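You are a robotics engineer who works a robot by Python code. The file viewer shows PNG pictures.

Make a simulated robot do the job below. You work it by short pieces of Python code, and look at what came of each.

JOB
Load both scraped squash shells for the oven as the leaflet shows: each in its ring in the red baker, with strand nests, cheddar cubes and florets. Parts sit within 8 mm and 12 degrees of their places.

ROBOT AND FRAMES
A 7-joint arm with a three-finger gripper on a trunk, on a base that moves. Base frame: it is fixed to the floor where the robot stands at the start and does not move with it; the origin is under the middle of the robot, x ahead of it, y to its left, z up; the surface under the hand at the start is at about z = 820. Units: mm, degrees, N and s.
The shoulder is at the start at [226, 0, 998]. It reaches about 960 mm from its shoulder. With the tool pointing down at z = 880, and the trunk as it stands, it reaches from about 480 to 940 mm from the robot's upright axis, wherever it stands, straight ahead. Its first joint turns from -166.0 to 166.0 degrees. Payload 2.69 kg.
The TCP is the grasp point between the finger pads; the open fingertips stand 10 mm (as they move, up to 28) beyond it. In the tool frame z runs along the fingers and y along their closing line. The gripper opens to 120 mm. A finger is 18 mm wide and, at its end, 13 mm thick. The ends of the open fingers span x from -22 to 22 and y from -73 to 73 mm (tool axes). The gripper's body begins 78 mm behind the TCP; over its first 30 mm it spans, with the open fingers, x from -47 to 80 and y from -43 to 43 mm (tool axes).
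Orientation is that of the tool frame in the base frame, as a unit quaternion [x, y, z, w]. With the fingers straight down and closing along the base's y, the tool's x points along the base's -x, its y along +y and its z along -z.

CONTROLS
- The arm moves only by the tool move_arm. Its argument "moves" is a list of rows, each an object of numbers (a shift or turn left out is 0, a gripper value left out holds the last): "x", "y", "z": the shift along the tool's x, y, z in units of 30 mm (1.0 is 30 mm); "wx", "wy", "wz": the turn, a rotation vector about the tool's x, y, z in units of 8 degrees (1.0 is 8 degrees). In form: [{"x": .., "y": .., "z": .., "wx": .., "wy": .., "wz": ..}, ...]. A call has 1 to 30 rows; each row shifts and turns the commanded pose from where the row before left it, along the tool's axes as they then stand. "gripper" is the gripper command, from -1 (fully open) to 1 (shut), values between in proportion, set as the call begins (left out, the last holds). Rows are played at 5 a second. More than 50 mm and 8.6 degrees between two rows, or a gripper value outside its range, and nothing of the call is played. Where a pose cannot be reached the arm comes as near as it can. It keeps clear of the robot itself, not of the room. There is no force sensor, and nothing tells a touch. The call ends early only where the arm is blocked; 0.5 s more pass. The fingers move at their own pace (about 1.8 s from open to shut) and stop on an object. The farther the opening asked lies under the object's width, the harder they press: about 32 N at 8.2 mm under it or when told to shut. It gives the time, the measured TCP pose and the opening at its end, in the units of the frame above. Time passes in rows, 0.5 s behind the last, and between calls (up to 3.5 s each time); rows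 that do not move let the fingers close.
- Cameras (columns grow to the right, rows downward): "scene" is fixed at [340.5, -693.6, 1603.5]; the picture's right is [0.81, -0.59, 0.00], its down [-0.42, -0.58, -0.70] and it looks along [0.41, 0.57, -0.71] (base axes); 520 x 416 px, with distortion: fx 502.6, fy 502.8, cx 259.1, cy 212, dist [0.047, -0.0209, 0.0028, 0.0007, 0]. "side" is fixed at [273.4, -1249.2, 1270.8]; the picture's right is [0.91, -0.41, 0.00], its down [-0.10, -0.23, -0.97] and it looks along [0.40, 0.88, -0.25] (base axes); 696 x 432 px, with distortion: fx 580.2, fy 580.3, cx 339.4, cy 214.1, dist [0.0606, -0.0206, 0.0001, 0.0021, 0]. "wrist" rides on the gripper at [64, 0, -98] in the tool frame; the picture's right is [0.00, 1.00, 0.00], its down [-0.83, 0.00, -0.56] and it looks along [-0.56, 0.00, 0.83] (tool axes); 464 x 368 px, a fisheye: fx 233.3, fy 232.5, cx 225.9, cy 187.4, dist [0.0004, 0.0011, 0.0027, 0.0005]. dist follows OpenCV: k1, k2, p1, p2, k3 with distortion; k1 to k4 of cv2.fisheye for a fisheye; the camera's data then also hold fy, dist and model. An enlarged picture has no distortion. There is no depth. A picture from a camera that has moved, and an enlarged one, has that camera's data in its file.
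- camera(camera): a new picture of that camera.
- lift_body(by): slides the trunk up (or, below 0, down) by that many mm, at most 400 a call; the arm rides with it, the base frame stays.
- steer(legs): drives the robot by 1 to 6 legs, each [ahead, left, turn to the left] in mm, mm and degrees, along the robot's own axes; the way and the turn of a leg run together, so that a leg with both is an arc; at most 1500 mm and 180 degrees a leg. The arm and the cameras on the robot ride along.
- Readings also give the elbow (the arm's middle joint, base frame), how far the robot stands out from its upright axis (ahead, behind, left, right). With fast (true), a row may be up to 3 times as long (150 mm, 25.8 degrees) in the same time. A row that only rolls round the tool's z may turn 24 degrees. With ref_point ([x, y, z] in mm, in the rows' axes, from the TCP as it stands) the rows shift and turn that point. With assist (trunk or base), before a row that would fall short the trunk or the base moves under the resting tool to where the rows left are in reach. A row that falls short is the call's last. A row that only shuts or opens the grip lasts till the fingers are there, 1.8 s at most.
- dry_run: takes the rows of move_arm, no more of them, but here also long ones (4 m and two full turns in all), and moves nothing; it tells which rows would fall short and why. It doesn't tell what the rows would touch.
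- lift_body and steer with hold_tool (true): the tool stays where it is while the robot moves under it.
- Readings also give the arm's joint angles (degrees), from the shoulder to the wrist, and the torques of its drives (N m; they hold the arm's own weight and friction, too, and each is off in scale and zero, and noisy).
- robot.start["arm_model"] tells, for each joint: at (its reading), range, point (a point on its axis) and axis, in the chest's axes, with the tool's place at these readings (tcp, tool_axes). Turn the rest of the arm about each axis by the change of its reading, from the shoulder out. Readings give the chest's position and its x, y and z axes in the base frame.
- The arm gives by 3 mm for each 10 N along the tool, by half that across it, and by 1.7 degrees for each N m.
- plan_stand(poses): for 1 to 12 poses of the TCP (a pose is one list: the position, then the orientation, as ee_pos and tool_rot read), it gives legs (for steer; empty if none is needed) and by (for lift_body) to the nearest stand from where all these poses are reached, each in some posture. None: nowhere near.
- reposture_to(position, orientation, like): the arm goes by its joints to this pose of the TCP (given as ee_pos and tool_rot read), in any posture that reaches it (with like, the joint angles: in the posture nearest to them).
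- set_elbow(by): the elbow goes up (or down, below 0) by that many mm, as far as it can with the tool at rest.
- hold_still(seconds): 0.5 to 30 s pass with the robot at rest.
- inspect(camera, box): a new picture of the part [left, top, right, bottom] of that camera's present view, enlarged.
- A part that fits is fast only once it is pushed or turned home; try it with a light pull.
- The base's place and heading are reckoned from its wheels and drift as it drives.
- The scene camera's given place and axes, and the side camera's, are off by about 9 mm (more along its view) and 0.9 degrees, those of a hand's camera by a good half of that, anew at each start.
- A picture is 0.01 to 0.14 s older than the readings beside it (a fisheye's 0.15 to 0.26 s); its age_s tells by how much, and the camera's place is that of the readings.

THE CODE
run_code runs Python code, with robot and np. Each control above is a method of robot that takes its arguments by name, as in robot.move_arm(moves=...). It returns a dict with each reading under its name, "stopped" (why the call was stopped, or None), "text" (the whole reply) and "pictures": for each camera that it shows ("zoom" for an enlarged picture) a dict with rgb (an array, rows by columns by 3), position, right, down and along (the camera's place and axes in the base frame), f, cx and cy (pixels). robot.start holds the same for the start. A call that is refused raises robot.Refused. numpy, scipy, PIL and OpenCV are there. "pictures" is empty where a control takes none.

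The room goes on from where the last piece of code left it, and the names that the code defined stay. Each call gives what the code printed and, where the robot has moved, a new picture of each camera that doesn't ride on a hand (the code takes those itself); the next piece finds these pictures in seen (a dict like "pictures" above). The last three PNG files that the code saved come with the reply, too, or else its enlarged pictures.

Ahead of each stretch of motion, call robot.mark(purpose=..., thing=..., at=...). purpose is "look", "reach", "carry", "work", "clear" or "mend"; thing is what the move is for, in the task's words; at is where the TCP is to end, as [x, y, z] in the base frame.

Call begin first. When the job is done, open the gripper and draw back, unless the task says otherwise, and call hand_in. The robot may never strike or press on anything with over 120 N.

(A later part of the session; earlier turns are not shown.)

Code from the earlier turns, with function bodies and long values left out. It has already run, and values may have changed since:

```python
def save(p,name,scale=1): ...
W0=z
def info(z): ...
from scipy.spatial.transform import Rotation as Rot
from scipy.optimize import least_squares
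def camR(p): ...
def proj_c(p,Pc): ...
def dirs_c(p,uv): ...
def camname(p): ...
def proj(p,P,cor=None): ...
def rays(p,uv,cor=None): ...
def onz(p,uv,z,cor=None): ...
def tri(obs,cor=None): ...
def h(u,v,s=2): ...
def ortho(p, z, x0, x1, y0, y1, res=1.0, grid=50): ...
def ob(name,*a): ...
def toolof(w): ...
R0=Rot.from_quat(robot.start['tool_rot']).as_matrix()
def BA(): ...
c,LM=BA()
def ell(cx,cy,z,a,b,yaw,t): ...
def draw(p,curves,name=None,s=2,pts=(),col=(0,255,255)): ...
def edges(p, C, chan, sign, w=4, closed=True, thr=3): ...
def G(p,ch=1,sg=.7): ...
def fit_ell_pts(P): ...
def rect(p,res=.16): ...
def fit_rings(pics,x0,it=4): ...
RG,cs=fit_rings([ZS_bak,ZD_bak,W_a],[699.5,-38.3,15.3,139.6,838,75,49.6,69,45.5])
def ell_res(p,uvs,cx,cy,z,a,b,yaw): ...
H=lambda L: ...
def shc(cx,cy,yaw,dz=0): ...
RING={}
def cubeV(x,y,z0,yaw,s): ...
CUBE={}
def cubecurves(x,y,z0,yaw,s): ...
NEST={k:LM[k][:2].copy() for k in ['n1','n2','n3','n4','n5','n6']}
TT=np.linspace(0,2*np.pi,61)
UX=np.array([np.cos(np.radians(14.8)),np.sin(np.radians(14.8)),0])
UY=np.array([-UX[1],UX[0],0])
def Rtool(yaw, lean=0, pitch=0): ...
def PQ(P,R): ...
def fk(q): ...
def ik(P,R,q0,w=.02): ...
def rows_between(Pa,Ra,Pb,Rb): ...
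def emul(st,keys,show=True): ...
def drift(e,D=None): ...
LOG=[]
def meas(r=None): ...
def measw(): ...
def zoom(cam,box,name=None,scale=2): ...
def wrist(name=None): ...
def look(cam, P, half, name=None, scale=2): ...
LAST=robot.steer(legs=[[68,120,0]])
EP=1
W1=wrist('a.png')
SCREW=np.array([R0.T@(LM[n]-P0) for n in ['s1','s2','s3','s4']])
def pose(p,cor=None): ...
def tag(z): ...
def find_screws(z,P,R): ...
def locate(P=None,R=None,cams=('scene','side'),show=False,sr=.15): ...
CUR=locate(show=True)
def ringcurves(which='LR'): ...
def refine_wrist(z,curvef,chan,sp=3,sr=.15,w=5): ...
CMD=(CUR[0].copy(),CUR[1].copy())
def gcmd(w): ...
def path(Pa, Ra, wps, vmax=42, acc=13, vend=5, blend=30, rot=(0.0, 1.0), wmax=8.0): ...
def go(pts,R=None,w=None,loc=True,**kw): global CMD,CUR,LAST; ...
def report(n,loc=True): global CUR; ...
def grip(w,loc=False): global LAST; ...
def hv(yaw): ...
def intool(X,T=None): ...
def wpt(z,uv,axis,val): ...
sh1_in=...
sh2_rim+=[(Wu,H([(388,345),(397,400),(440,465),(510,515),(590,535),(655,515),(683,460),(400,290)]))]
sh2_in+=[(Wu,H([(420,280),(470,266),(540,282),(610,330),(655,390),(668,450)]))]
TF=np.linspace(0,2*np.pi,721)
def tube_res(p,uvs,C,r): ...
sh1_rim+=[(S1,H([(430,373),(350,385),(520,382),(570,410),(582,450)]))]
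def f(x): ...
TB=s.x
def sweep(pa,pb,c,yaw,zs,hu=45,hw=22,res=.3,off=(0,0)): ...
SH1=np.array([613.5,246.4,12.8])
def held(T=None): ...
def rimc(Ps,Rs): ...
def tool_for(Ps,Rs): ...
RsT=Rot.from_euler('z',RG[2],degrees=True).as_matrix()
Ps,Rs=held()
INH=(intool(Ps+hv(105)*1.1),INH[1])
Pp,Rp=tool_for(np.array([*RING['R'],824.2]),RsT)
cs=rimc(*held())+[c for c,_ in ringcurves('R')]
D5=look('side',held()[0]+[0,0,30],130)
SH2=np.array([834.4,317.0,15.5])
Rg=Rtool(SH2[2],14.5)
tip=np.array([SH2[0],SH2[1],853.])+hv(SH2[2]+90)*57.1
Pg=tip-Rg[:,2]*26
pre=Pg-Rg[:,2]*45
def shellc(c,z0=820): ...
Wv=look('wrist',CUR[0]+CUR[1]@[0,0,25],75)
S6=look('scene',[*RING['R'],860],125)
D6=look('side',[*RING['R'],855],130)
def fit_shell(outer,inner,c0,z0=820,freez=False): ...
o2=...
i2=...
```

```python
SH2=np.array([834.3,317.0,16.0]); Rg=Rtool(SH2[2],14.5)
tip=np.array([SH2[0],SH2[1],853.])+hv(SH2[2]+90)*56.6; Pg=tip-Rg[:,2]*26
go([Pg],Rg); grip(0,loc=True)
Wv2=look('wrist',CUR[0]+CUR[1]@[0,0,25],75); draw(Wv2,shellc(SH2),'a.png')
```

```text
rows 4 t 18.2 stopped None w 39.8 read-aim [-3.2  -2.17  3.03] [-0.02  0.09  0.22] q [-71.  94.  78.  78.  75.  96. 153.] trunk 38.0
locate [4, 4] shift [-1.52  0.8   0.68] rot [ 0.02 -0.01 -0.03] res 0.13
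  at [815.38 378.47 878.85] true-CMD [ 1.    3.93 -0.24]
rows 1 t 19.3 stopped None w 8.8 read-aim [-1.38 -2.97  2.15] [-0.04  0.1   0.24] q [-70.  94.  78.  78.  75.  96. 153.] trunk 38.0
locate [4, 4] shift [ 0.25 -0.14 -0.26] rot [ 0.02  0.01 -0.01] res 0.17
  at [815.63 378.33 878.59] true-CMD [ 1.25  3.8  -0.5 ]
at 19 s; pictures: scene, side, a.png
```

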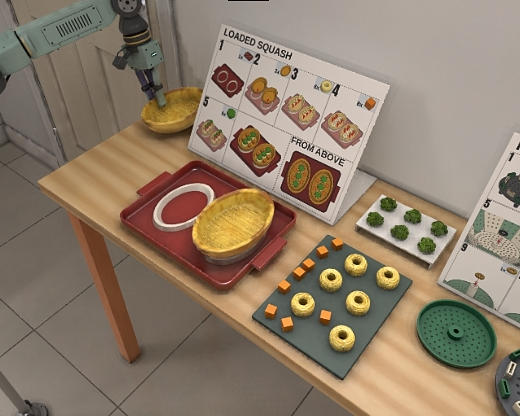

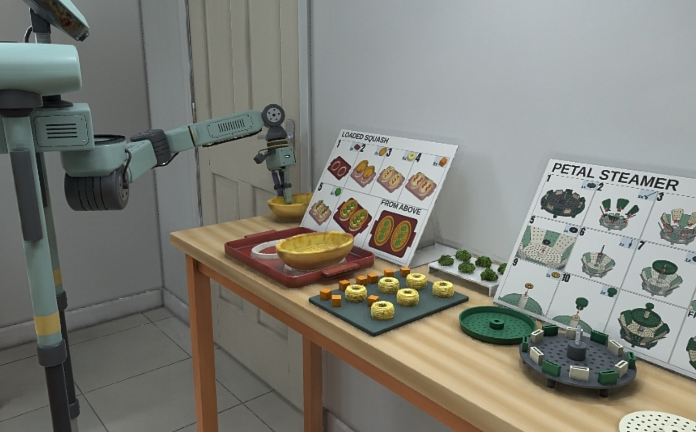

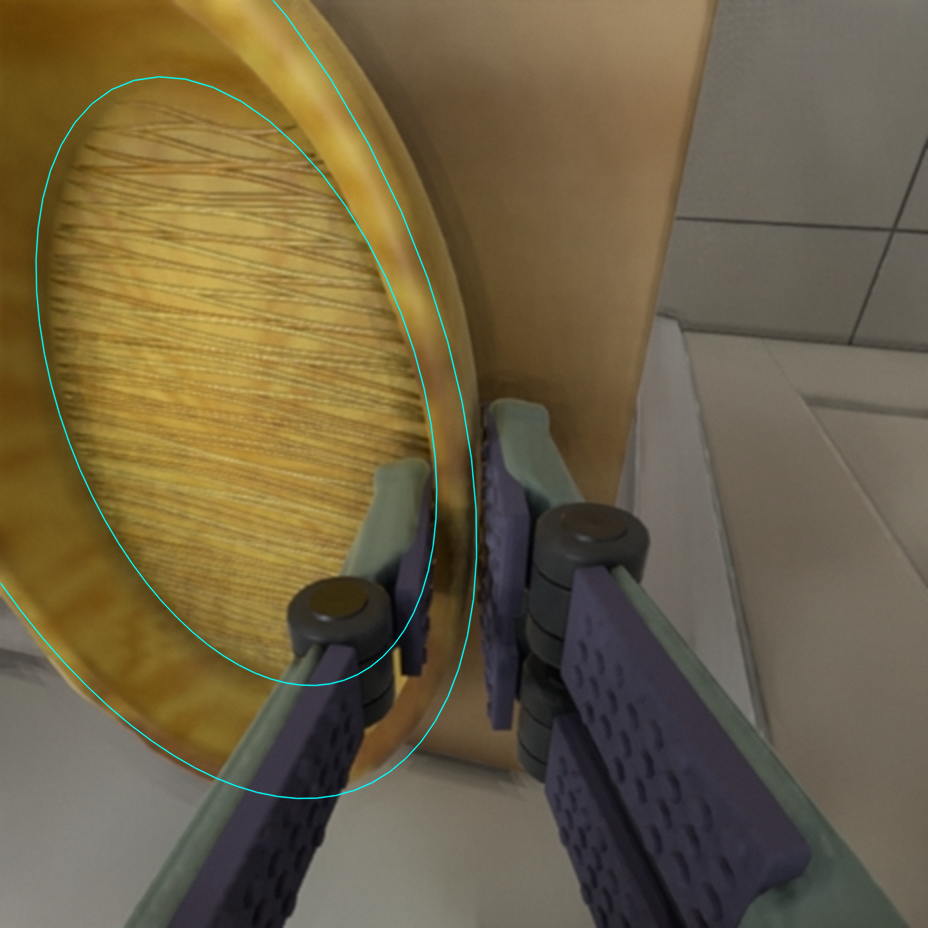

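```python
x=fit_shell([(Wv2,H([(300,3),(365,100),(420,220),(458,350),(470,460),(468,560),(445,670),(400,750),(360,780),(15,615),(75,692),(150,747),(210,778)]))],[(Wv2,H([(180,2),(250,70),(320,160),(380,275),(420,400),(432,470),(50,640),(110,700),(190,752)]))],SH2)
Rs=Rot.from_euler('z',x[2],degrees=True).as_matrix(); INH=(intool([x[0],x[1],820]),CUR[1].T@Rs)
Pp,Rp=tool_for(np.array([*RING['L'],824.4]),RsT); print(Pp)
robot.mark(purpose='carry',thing='squash shell to its ring in the red baker',at=Pp.round(0).tolist())
up=CUR[0]+[0,0,58]; via=up-UX*200-UY*8
go([up,via,Pp+[0,0,54],Pp+[0,0,18]],Rp,blend=[35,65,36],acc=9,vmax=36,rot=(0.2,.8))
cs=rimc(*held())+[c for c,_ in ringcurves('L')]
Wt5=look('wrist',CUR[0]+CUR[1]@[0,-25,25],75); draw(Wt5,cs,'a.png')
D5=look('side',held()[0]+[0,0,30],130); draw(D5,cs,'b.png'); S5=look('scene',held()[0]+[0,0,35],125); draw(S5,cs,'c.png'); print(held())
```

```text
shell [831.56 315.63  14.18  -0.  ] 0.49011121178096995
[667.33  92.38 882.99]
rows 17 t 23.2 stopped None w 8.8 read-aim [-1.83 -4.28  2.41] [0.04 0.06 0.26] q [-70. 104.  74. 128.  66.  80. 104.] trunk 38.0
locate [4, 4] shift [-0.41 -2.93  1.16] rot [0.03 0.01 0.  ] res 0.13
  at [666.93  89.44 902.15] true-CMD [ 0.18  1.12 -0.5 ]
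(array([683.49,  26.94, 843.52]), array([[ 0.97, -0.25,  0.  ],
       [ 0.25,  0.97, -0.  ],
       [-0.  ,  0.  ,  1.  ]]))
at 23 s; pictures: scene, side, a.png, b.png, c.png
```

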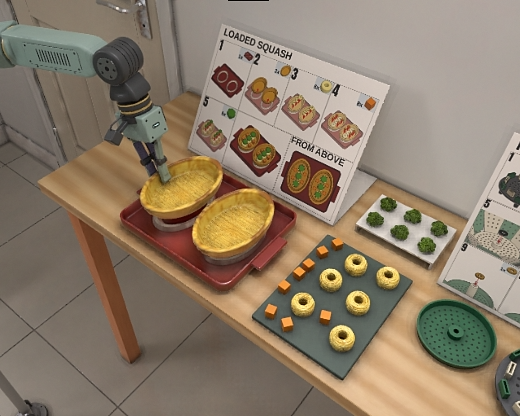

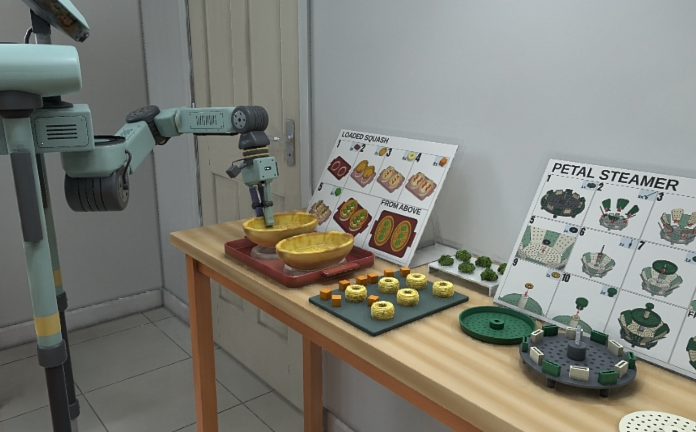

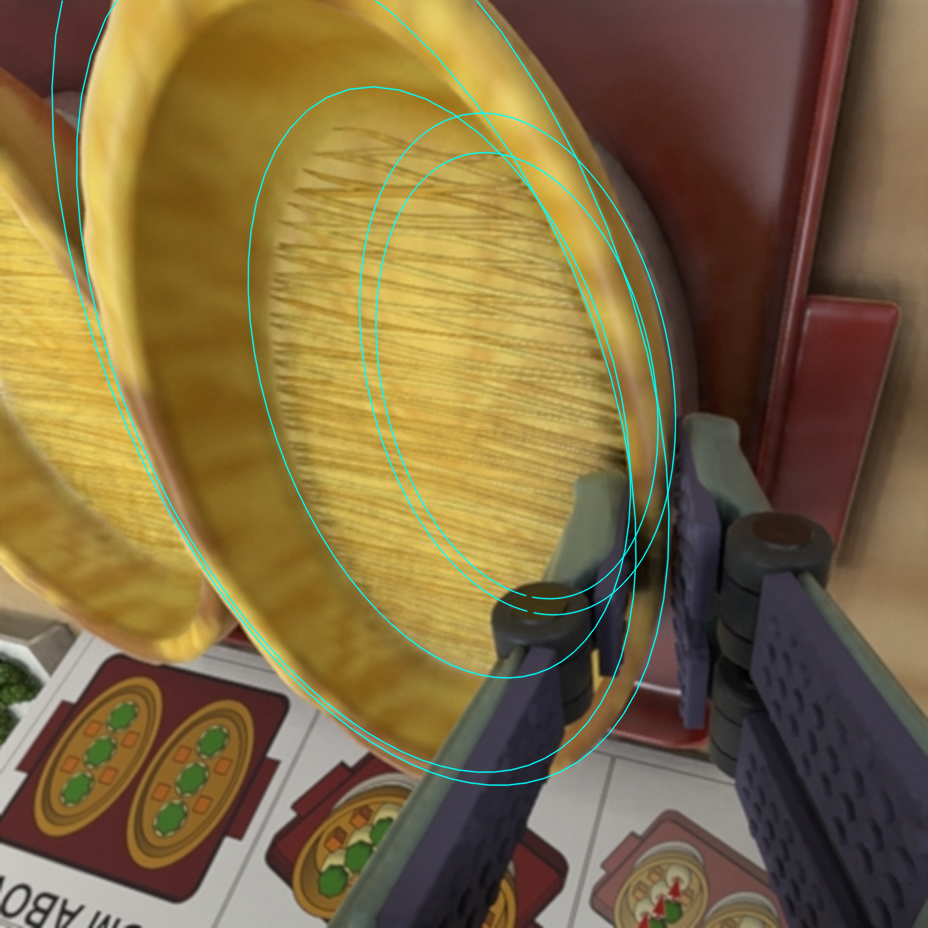

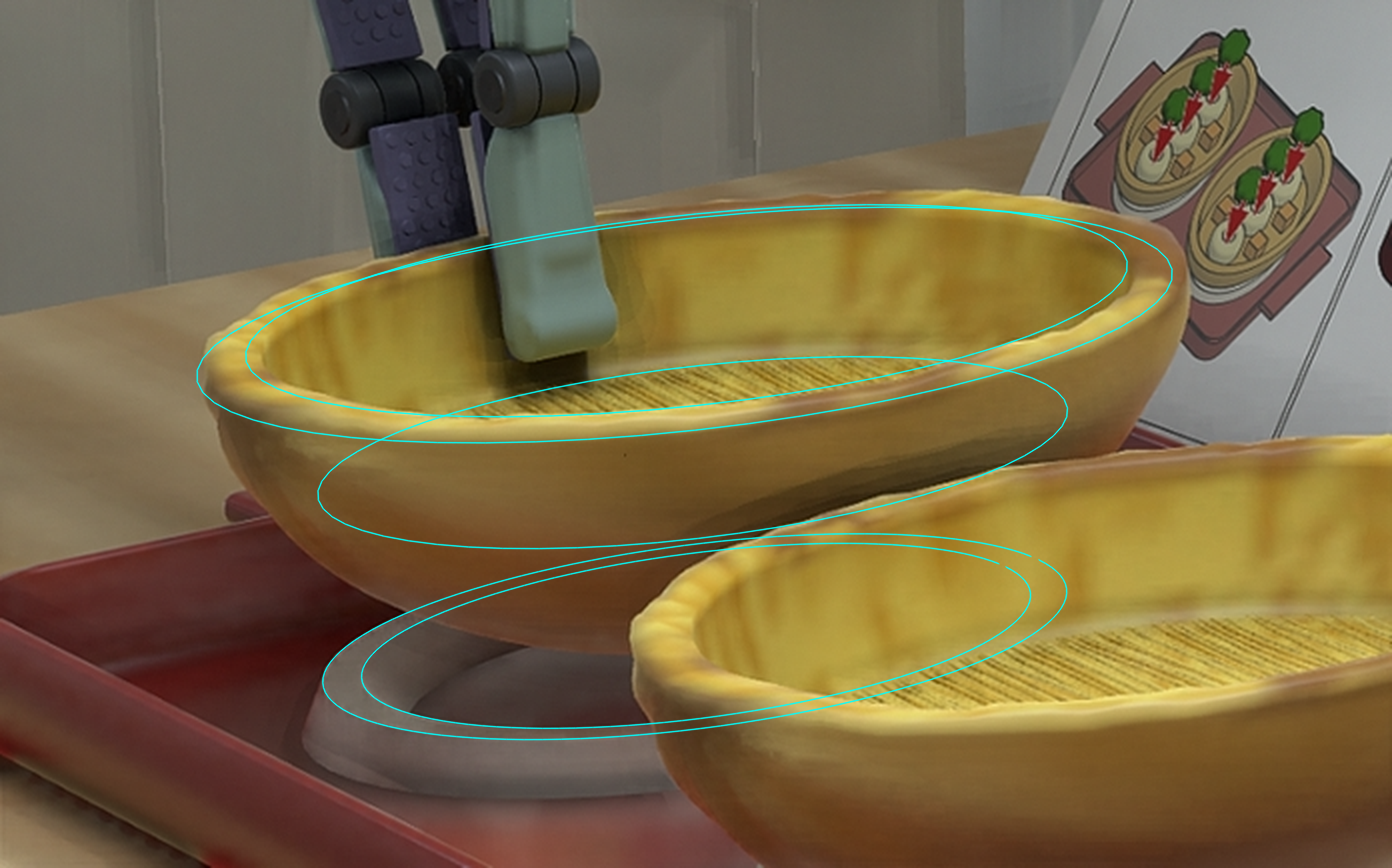

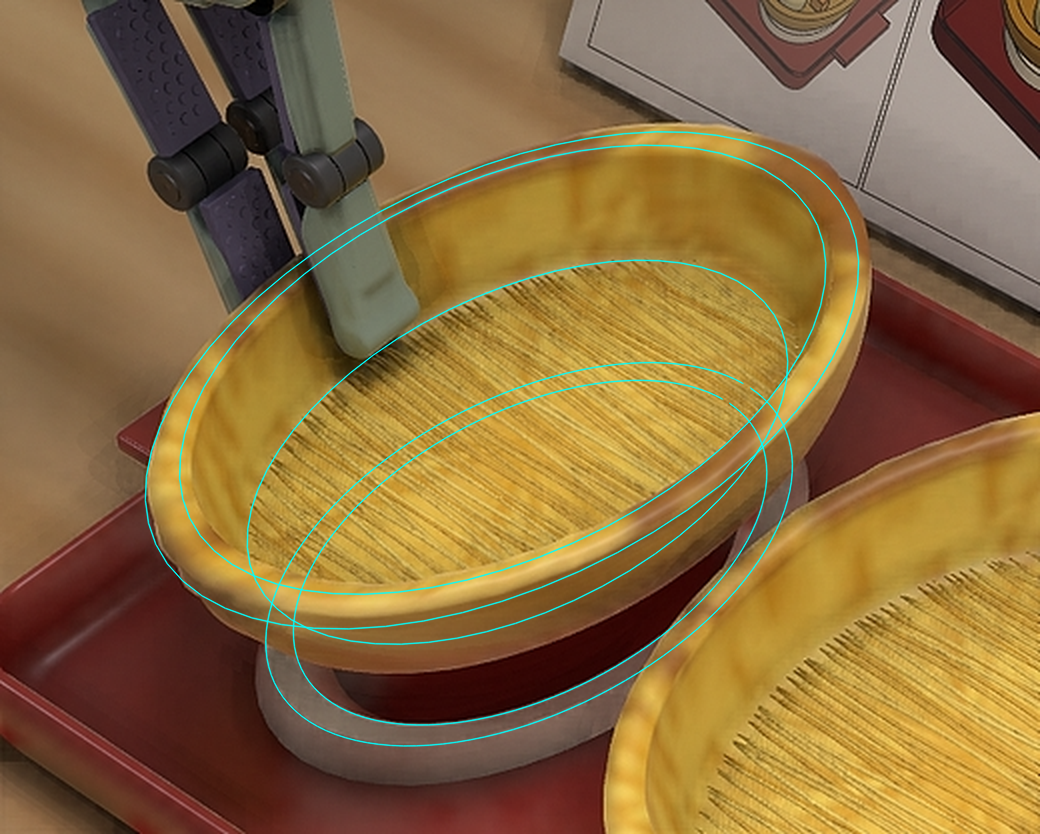

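```python
Ps,Rs=held()
x=fit_shell([(S5,H([(147,485),(165,410),(215,335),(290,268),(400,195),(520,146),(660,123),(760,135),(835,175),(871,250)])),(Wt5,H([(108,5),(82,120),(86,270),(130,420),(190,560),(280,680),(380,758),(600,745),(650,660),(668,540),(655,380),(600,200),(540,80)])),(D5,H([(206,350),(270,300),(400,252),(700,201),(970,190),(1100,202),(1170,225)]))],[(S5,H([(192,470),(215,535),(290,574),(380,581),(500,565),(620,515),(740,430),(815,330),(831,260)]))],[Ps[0],Ps[1],14.8],z0=Ps[2],freez=True)
Rs=Rot.from_euler('z',x[2],degrees=True).as_matrix(); INH=(intool([x[0],x[1],Ps[2]]),CUR[1].T@Rs)
Pp,Rp=tool_for(np.array([*RING['L'],825.0]),RsT); print(Pp-CUR[0])
go([Pp+[0,0,8],Pp],Rp,acc=5,vend=3,blend=6,rot=(0,.7)); print(held()[0])
robot.mark(purpose='clear',thing='squash shell in its ring',at=(CUR[0]+[0,20,100]).round(0).tolist())
grip(40,loc=True)
S6=look('scene',[*RG[:2],860],190); draw(S6,shellc([*RING['R'],RG[2]],825)+shellc([*RING['L'],RG[2]],825),'b.png')
```

```text
shell [685.08  26.59  13.01   0.99] 0.6705999017352742
[ -3.1    2.67 -18.52]
rows 4 t 24.3 stopped None w 8.8 read-aim [-0.53 -1.21  2.37] [-0.35 -0.05  0.01] q [-72. 103.  76. 129.  68.  78. 102.] trunk 38.0
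locate [4, 4] shift [-0.07  1.23  1.13] rot [ 0.01  0.03 -0.03] res 0.13
  at [663.76  93.34 884.75] true-CMD [0.14 2.42 0.63]
[683.77  31.07 826.11]
rows 1 t 25.0 stopped None w 40.5 read-aim [-1.06 -2.74  0.75] [-0.36 -0.07  0.04] q [-72. 102.  76. 130.  68.  78. 102.] trunk 38.0
locate [4, 4] shift [-0.05 -0.33 -0.98] rot [ 0.    0.02 -0.03] res 0.11
  at [663.71  93.01 883.78] true-CMD [ 0.09  2.09 -0.34]
at 25 s; pictures: scene, side, b.png
```

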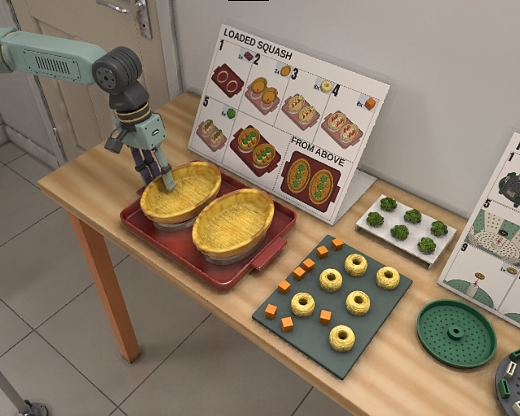

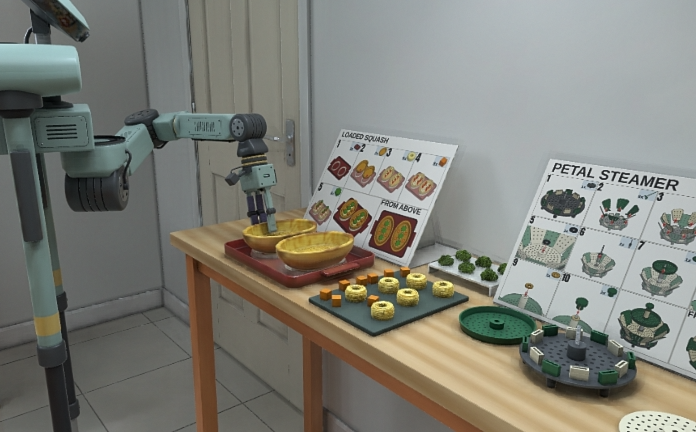

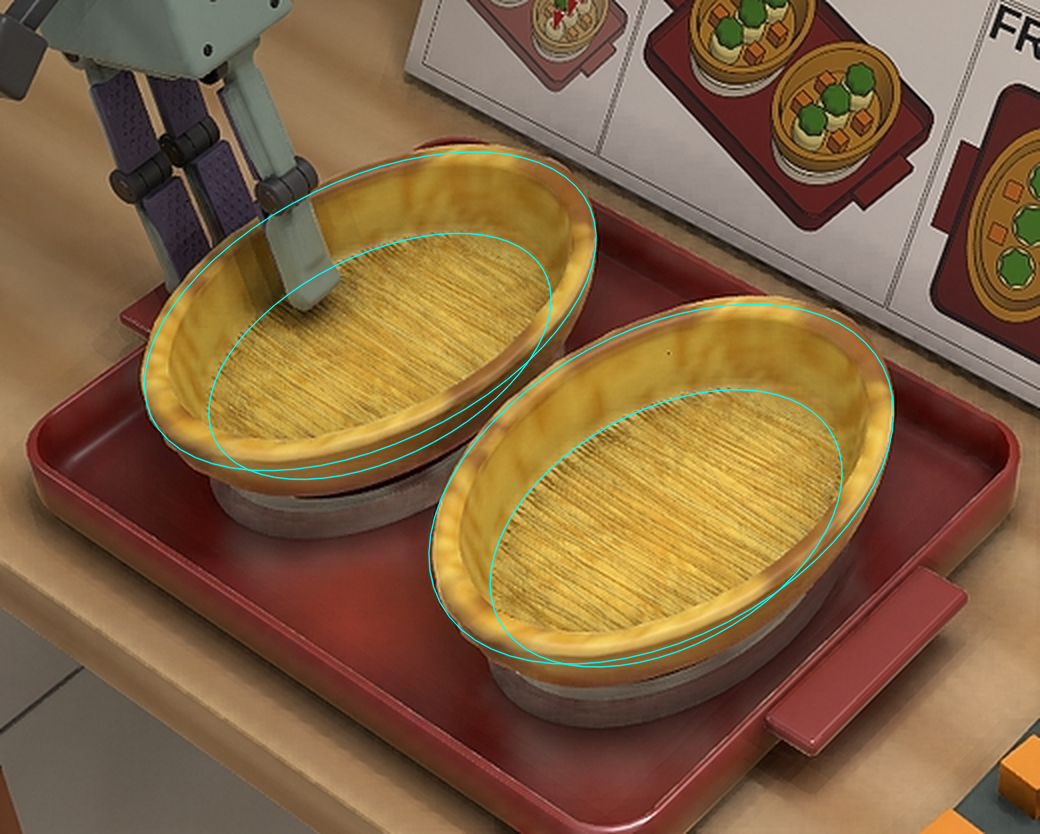

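```python
robot.mark(purpose='clear',thing='squash shell in its ring',at=[655,-25,985])
go([CUR[0]-CUR[1][:,2]*80,[655,-25,985]],Rtool(14.8),blend=40,rot=(.2,1))
CUR=locate(sr=.4)
Wa=look('wrist',[*RING['R'],865],115); Wb=look('wrist',[*RING['L'],865],115)
draw(Wa,shellc([*RING['R'],RG[2]],825),'a.png'); draw(Wb,shellc([*RING['L'],RG[2]],825),'b.png')
SR=look('scene',[*RING['R'],860],125); DRr=look('side',[*RING['R'],855],130); DL=look('side',[*RING['L'],855],130); SL=look('scene',[*RING['L'],860],125)
zs=np.arange(848,860,1.); print(zs)
print('R wrist/scene',sweep(Wa,SR,RING['R'],14.8,zs,30,15,off=(-20,10)))
print('R scene/side',sweep(DRr,SR,RING['R'],14.8,zs,25,8,off=(20,36)))
print('L scene/side',sweep(DL,SL,RING['L'],14.8,zs,25,6,off=(20,38)))
```

```text
rows 8 t 27.2 stopped None w 40.5 read-aim [ 1.9 -1.8  1.7] [-0.45 -0.06  0.26] q [-42. 113.  69. 114.  60.  98.  87.] trunk 38.0
locate [4, 4] shift [2.71 1.1  1.08] rot [ 0.    0.03 -0.01] res 0.11
  at [657.71 -23.9  986.08] true-CMD [2.37 2.82 0.26]
locate [4, 4] shift [-0.08 -0.07  0.03] rot [ 0.01  0.05 -0.03] res 0.1
[848. 849. 850. 851. 852. 853. 854. 855. 856. 857. 858. 859.]
R wrist/scene [ 0.21  0.4   0.6   0.75  0.76  0.61  0.39  0.19  0.02 -0.07 -0.1  -0.1 ]
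R scene/side [-0.11 -0.09 -0.03 -0.11 -0.06  0.64  0.47 -0.15 -0.12 -0.12 -0.07 -0.01]
L scene/side [-0.02 -0.05 -0.06 -0.05  0.06  0.59  0.4  -0.13 -0.13 -0.19 -0.27 -0.18]
at 27 s; pictures: scene, side, a.png, b.png
```

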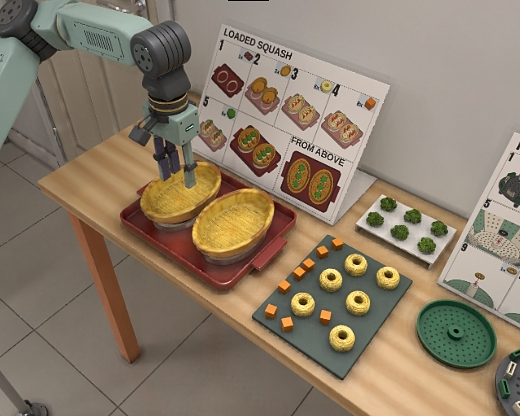

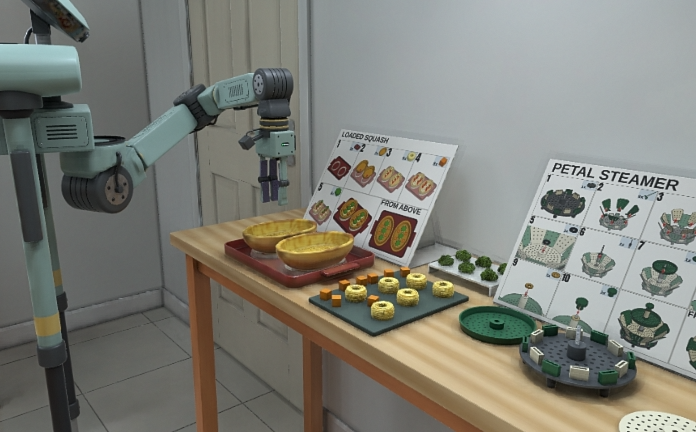

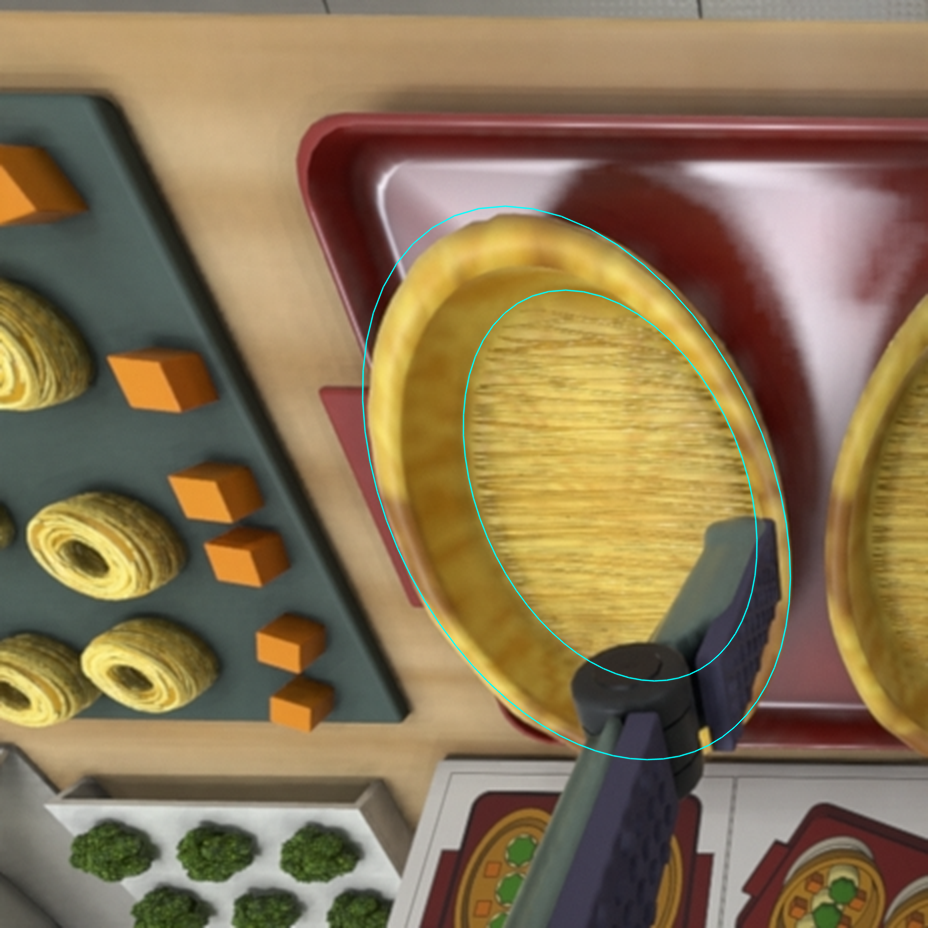

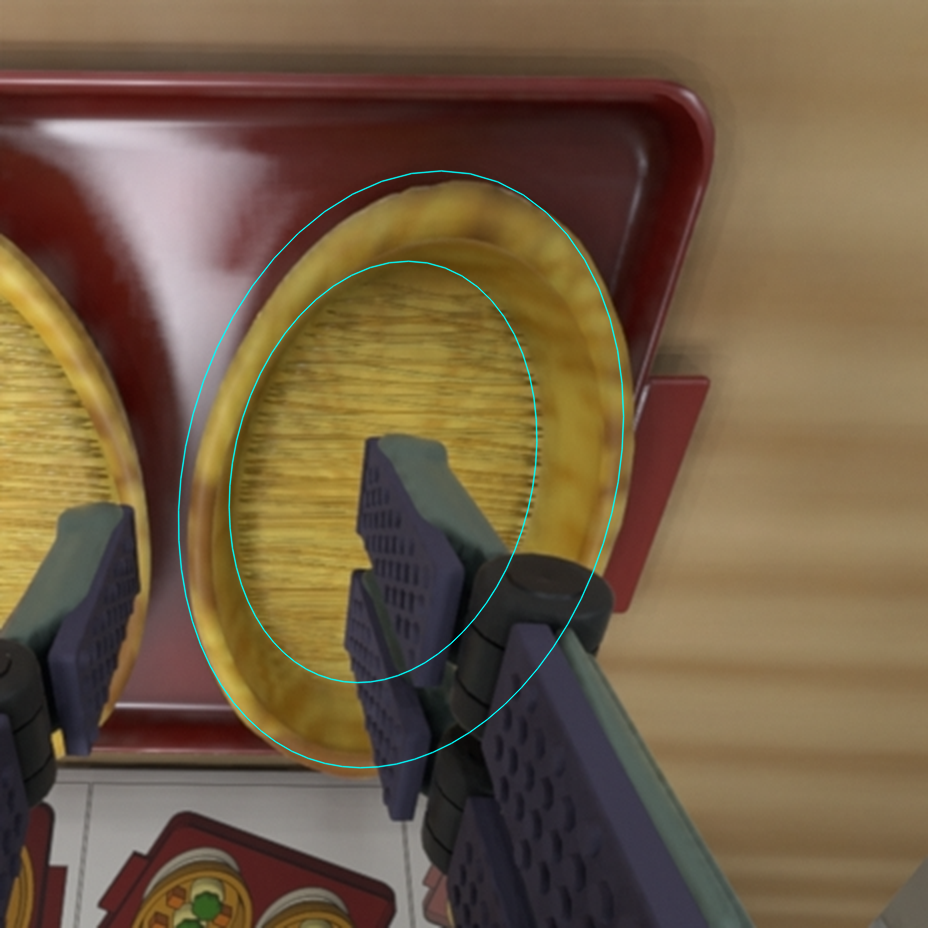

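```python
pp=[(Wa,'Lc',450,772),(Wa,'Lb',736,780),(Wa,'rNL',360,808),(Wa,'rNR',45,805),(Wa,'hRn',320,389),(Wa,'hRf',413,606),(Wb,'Lb',91,785),(Wb,'La',403,793),(Wb,'hLn',709,378),(Wb,'hLf',627,611),(Wa,'n3',84,556),(Wa,'n5',131,677),(Wa,'bFL',403,720)]
P,R=CUR; Sc=P+R@SCREW.mean(0)
def Tof(x):
    Rx=Rot.from_rotvec(np.radians(x[3:])).as_matrix()@R; return Sc+x[:3]-Rx@SCREW.mean(0),Rx
def f(x):
    r=[]
    for z,n,u,v in pp:
        q=dict(z); q['T']=Tof(x); o,d=rays(q,h(u,v)); r+=list(np.cross(d[0],LM[n]-o)/.7)
    return np.r_[r,x[:3]/.4]
s=least_squares(f,np.zeros(6),loss='soft_l1'); print(s.x,np.linalg.norm(s.fun[:-3].reshape(-1,3),axis=1)*.7, np.linalg.norm(f(np.zeros(6))[:-3].reshape(-1,3),axis=1)*.7)
print('TCP',Tof(s.x)[0],'reading rot',np.degrees(Rot.from_matrix(meas()[1]@R.T).as_rotvec()))
Rgiven=R0.T@camR(W0); Rgiven1=meas({'ee_pos':[0,0,0],'tool_rot':[0,1,-.001,-.001]})[1].T@camR(W1)
print('cam rot',np.degrees(Rot.from_matrix(camR(Wa)@Rgiven.T@R.T).as_rotvec()),np.degrees(Rot.from_matrix(camR(Wa)@Rgiven1.T@R.T).as_rotvec()))
p,Rf,_=fk(np.array(LAST['joint angles'])); print('fk',p+LAST['chest position'],np.degrees(Rot.from_matrix(np.array(LAST['chest axes']).T@Rf@R.T).as_rotvec()))
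Wa['T']=Wb['T']=Tof(s.x)
draw(Wa,shellc([*RING['R'],RG[2]],825),'a.png'); draw(Wb,shellc([*RING['L'],RG[2]],825),'b.png')
print('R wrist/scene',sweep(Wa,SR,RING['R'],14.8,zs,30,15,off=(-20,10)))
```

```text
[ 0.25  0.03  0.19 -0.59  0.14  0.31] [0.94 0.73 2.28 1.45 0.78 0.12 0.27 1.9  0.99 0.98 0.6  1.02 0.86] [1.51 2.25 3.63 1.89 3.15 2.24 1.56 4.85 2.69 2.44 3.75 3.38 2.95]
TCP [657.39 -25.14 985.9 ] reading rot [-0.47 -0.14  0.3 ]
cam rot [-0.54  0.04  0.31] [-0.54  0.17  0.23]
fk [656.56 -25.49 986.3 ] [-0.43 -0.05  0.3 ]
R wrist/scene [-0.04  0.05  0.21  0.41  0.62  0.75  0.75  0.6   0.36  0.16  0.02 -0.04]
at 27 s; pictures: a.png, b.png
```

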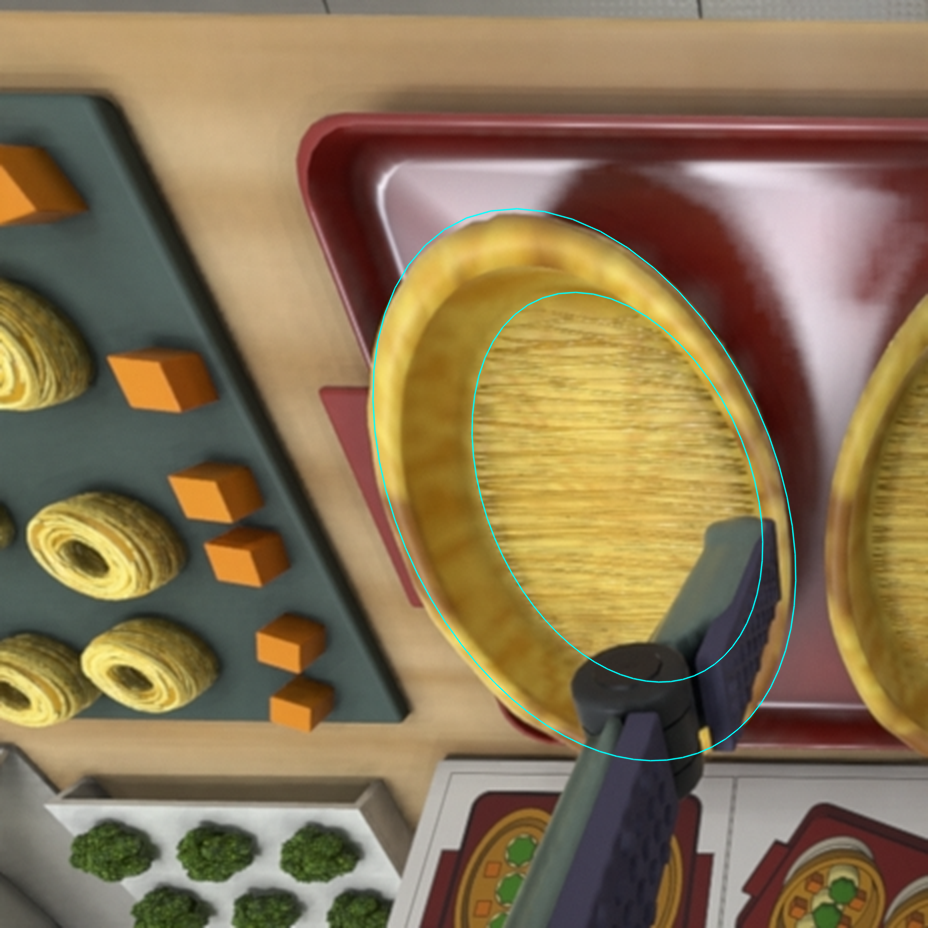

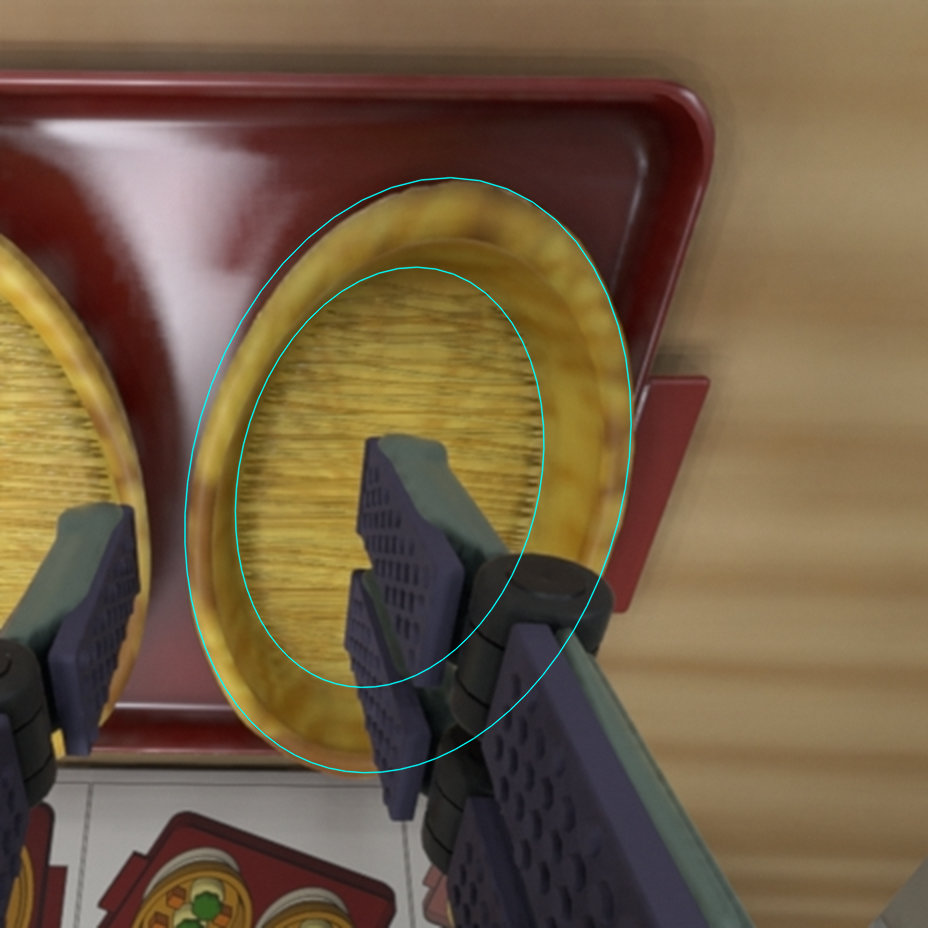

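```python
ROFF=np.eye(3)   # base yaw drift: world <- reported
RGIV=Rot.from_matrix([Rgiven,Rgiven1]).mean().as_matrix()
def fkw(r=None):
    r=r or LAST; p,Rf,_=fk(np.array(r['joint angles'])); A=np.array(r['chest axes']).T; U,_,V=np.linalg.svd(A); A=U@V
    return A@p+r['chest position'],A@Rf
def rot_now():
    w=robot.camera(camera='wrist')['pictures']['wrist']
    return ROFF@Rot.from_matrix([meas()[1],camR(w)@RGIV.T,fkw()[1]]).mean().as_matrix()
def report(n,loc=True):
    global CUR
    aim=CUR; P,R=meas()
    if LAST['stopped']: print(LAST['text']); CUR=(P,R)
    CUR=(CUR[0],rot_now())
    if loc: CUR=locate(sr=.08)
    print('rows',n,'t',LAST['t'],'stopped',LAST['stopped'],'w',LAST['grip_width'],'at',CUR[0],'true-aim',CUR[0]-aim[0],np.degrees(Rot.from_matrix(CUR[1]@aim[1].T).as_rotvec()),'read-true',P-CUR[0],'fk-true',fkw()[0]-CUR[0],'q',np.round(LAST['joint angles']),'trunk',LAST['trunk travel left (down, up)'][1])
    LOG.append((aim,CUR,CMD,meas(),LAST,EP,loc))
CUR=Tof(s.x)
robot.mark(purpose='reach',thing='strand nest',at=[794,-311,868])
LAST=robot.steer(legs=[[96,-270,0]]); print(LAST['text']); EP=2; LOG=[]
CUR=meas(); CMD=CUR; report(0); CMD=CUR
Wc=look('wrist',[760,-340,840],130,'a.png')
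cs=[]
for k in CUBE: cs+=cubecurves(*CUBE[k][:2],829.7,CUBE[k][2],16)
for k in NEST: cs+=[ell(*NEST[k],849,20.2,20.2,0,TT),ell(*NEST[k],852,7.5,7.5,0,TT)]
draw(Wc,cs,'a.png')
```

```text
t: 30.1
ee_pos: [751.2, -298.6, 986.8]
tool_rot: [-0.13, 0.991, -0.004, 0.0]
grip_width: 40.5
joint angles: [-42.3, 113.3, 68.6, 113.9, 59.7, 98.0, 86.7]
joint torques: [-0.34, 11.09, -8.53, -3.77, 0.18, -0.02, 0.04]
elbow: [648.6, 44.9, 1153.3]
trunk travel left (down, up): [-575.0, 38.0]
robot x, y, heading: [157.8, -153.2, 0.2]
stands out: [639.0, 306.0, 306.0, 306.0]
chest position: [285.0, -152.0, 998.5]
chest axes: [[1.0, 0.0001, 0.0002], [-0.0001, 1.0, 0.0001], [-0.0002, -0.0001, 1.0]]
locate [1, 4] shift [ 0.66  1.33 -0.51] rot [ 0.01  0.01 -0.01] res 0.15
rows 0 t 30.1 stopped None w 40.5 at [ 751.86 -297.27  986.29] true-aim [ 0.66  1.33 -0.51] [0.01 0.13 0.01] read-true [-0.66 -1.33  0.51] fk-true [-2.68 -1.67  1.28] q [-42. 113.  69. 114.  60.  98.  87.] trunk 38.0
at 30 s; pictures: scene, side, a.png
```

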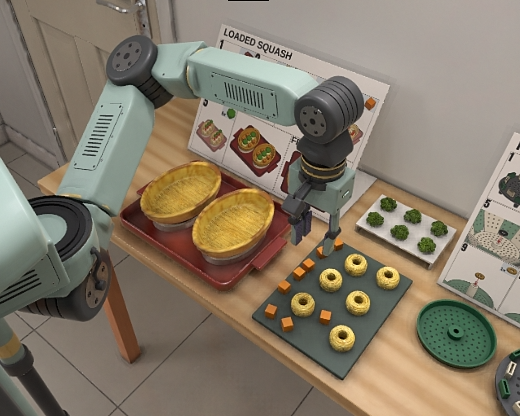

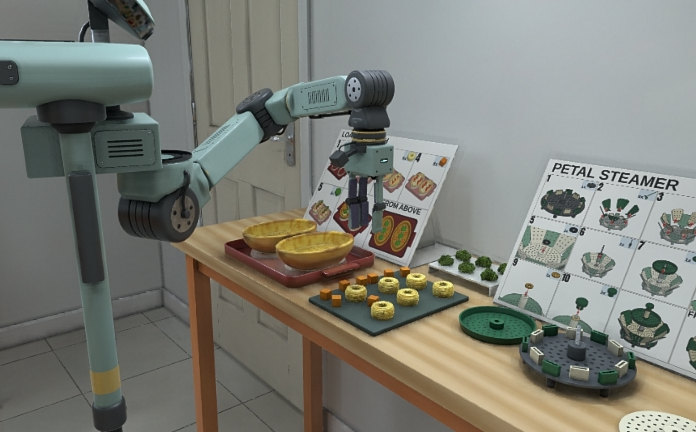

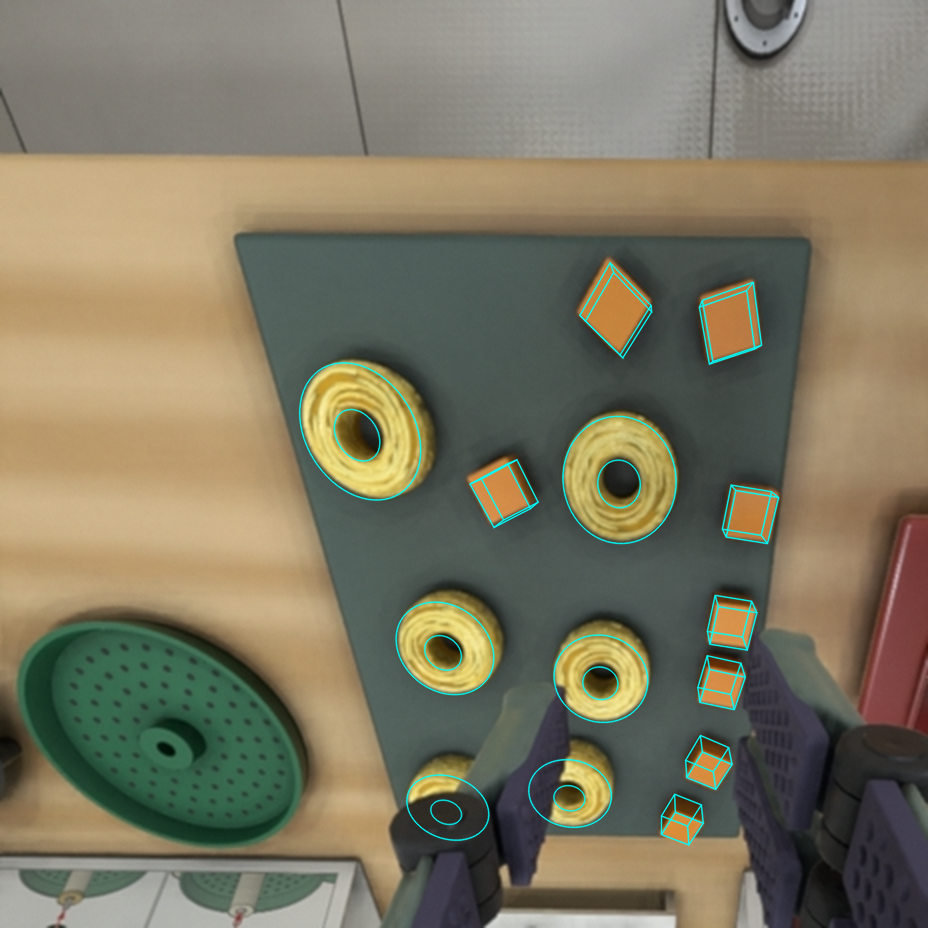

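```python
zz=look('scene',CUR[0]+CUR[1]@[0,-43,-110],62); draw(zz,[],'a.png',pts=CUR[0]+SCREW@CUR[1].T)
def fingers2d(P,yaw,w,th=13):
    ex=-hv(yaw)[:2]; ey=hv(yaw+90)[:2]; pts=[]
    for x0,x1,y0,y1 in ((-9,9,-w/2-th,-w/2),(4,22,w/2,w/2+th),(-22,-4,w/2,w/2+th)):
        X,Y=np.meshgrid(np.linspace(x0,x1,19),np.linspace(y0,y1,14)); pts.append(np.array(P[:2])+X.ravel()[:,None]*ex+Y.ravel()[:,None]*ey)
    return np.concatenate(pts)
def d_cube(Q,c):
    d=Q-c[:2]; a=np.abs(np.c_[d@hv(c[2])[:2],d@hv(c[2]+90)[:2]])-8; return np.linalg.norm(np.maximum(a,0),axis=1)+np.minimum(a.max(1),0)
def d_wall(Q,hh):
    a,b=75.4+.358*hh,50.8+.253*hh; E=ell(0,0,0,a,b,0,TF)[:,:2]; d=np.linalg.norm(Q[:,None]-E[None],axis=2).min(1)
    return d*np.where((Q[:,0]/a)**2+(Q[:,1]/b)**2<1,1,-1)
print('end nest clearance to the wall by angle of the thumb from the long axis')
for hh in (12,14):
    for x0 in (44.8,43.0):
        print(hh,x0,[(al,round(float(d_wall(fingers2d([x0,0],90-al,45),hh).min()),1)) for al in (0,30,45,55,60,65,70,75,80)])
print('nest picks, opening 50')
for k in NEST:
    out=[]
    for yaw in range(-30,75,10):
        Q=fingers2d(NEST[k],yaw,50); dc=min(d_cube(Q,c).min() for c in CUBE.values()); dn={j:np.linalg.norm(Q-NEST[j],axis=1).min()-20.2 for j in NEST if j!=k}; j=min(dn,key=dn.get)
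        out.append('%d:%.0f/%s %.0f'%(yaw,dc,j,dn[j]))
    print(k,' | '.join(out))
```

```text
end nest clearance to the wall by angle of the thumb from the long axis
12 44.8 [(0, -1.7), (30, -1.7), (45, -1.4), (55, -1.0), (60, -0.6), (65, -0.2), (70, -0.8), (75, -1.9), (80, -2.9)]
12 43.0 [(0, 0.2), (30, 0.2), (45, 0.2), (55, 0.6), (60, 0.8), (65, 1.2), (70, 0.2), (75, -0.9), (80, -1.8)]
14 44.8 [(0, -1.0), (30, -1.0), (45, -0.7), (55, -0.3), (60, 0.1), (65, 0.5), (70, -0.2), (75, -1.3), (80, -2.3)]
14 43.0 [(0, 0.8), (30, 0.8), (45, 0.9), (55, 1.2), (60, 1.4), (65, 1.8), (70, 0.8), (75, -0.3), (80, -1.2)]
nest picks, opening 50
n1 -30:-2/n3 19 | -20:-1/n3 26 | -10:1/n3 31 | 0:-1/n2 31 | 10:-3/n2 32 | 20:-3/n2 31 | 30:-3/n2 32 | 40:-3/n2 35 | 50:3/n3 29 | 60:4/n3 24 | 70:-2/n3 20
n2 -30:-2/n4 15 | -20:-1/n4 18 | -10:2/n4 23 | 0:-1/n4 29 | 10:-2/n1 32 | 20:-4/n1 29 | 30:0/n1 26 | 40:6/n1 26 | 50:11/n1 28 | 60:16/n1 33 | 70:22/n4 30
n3 -30:1/n4 12 | -20:1/n4 8 | -10:3/n4 7 | 0:6/n4 8 | 10:6/n4 8 | 20:4/n4 7 | 30:1/n4 9 | 40:1/n4 14 | 50:3/n5 12 | 60:6/n5 7 | 70:7/n5 4
n4 -30:45/n3 2 | -20:44/n3 3 | -10:38/n3 6 | 0:33/n3 8 | 10:28/n3 8 | 20:23/n3 5 | 30:17/n3 2 | 40:12/n3 3 | 50:11/n3 7 | 60:14/n3 13 | 70:16/n2 18
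n5 -30:9/n6 21 | -20:12/n6 15 | -10:14/n6 9 | 0:13/n6 5 | 10:9/n6 3 | 20:8/n6 4 | 30:9/n6 4 | 40:12/n6 3 | 50:14/n3 0 | 60:15/n3 -1 | 70:20/n3 1
n6 -30:65/n5 8 | -20:65/n5 2 | -10:67/n5 -1 | 0:70/n5 -1 | 10:70/n5 3 | 20:67/n5 4 | 30:65/n5 4 | 40:65/n5 2 | 50:67/n5 -1 | 60:71/n5 -1 | 70:76/n5 4
at 30 s; pictures: a.png
```

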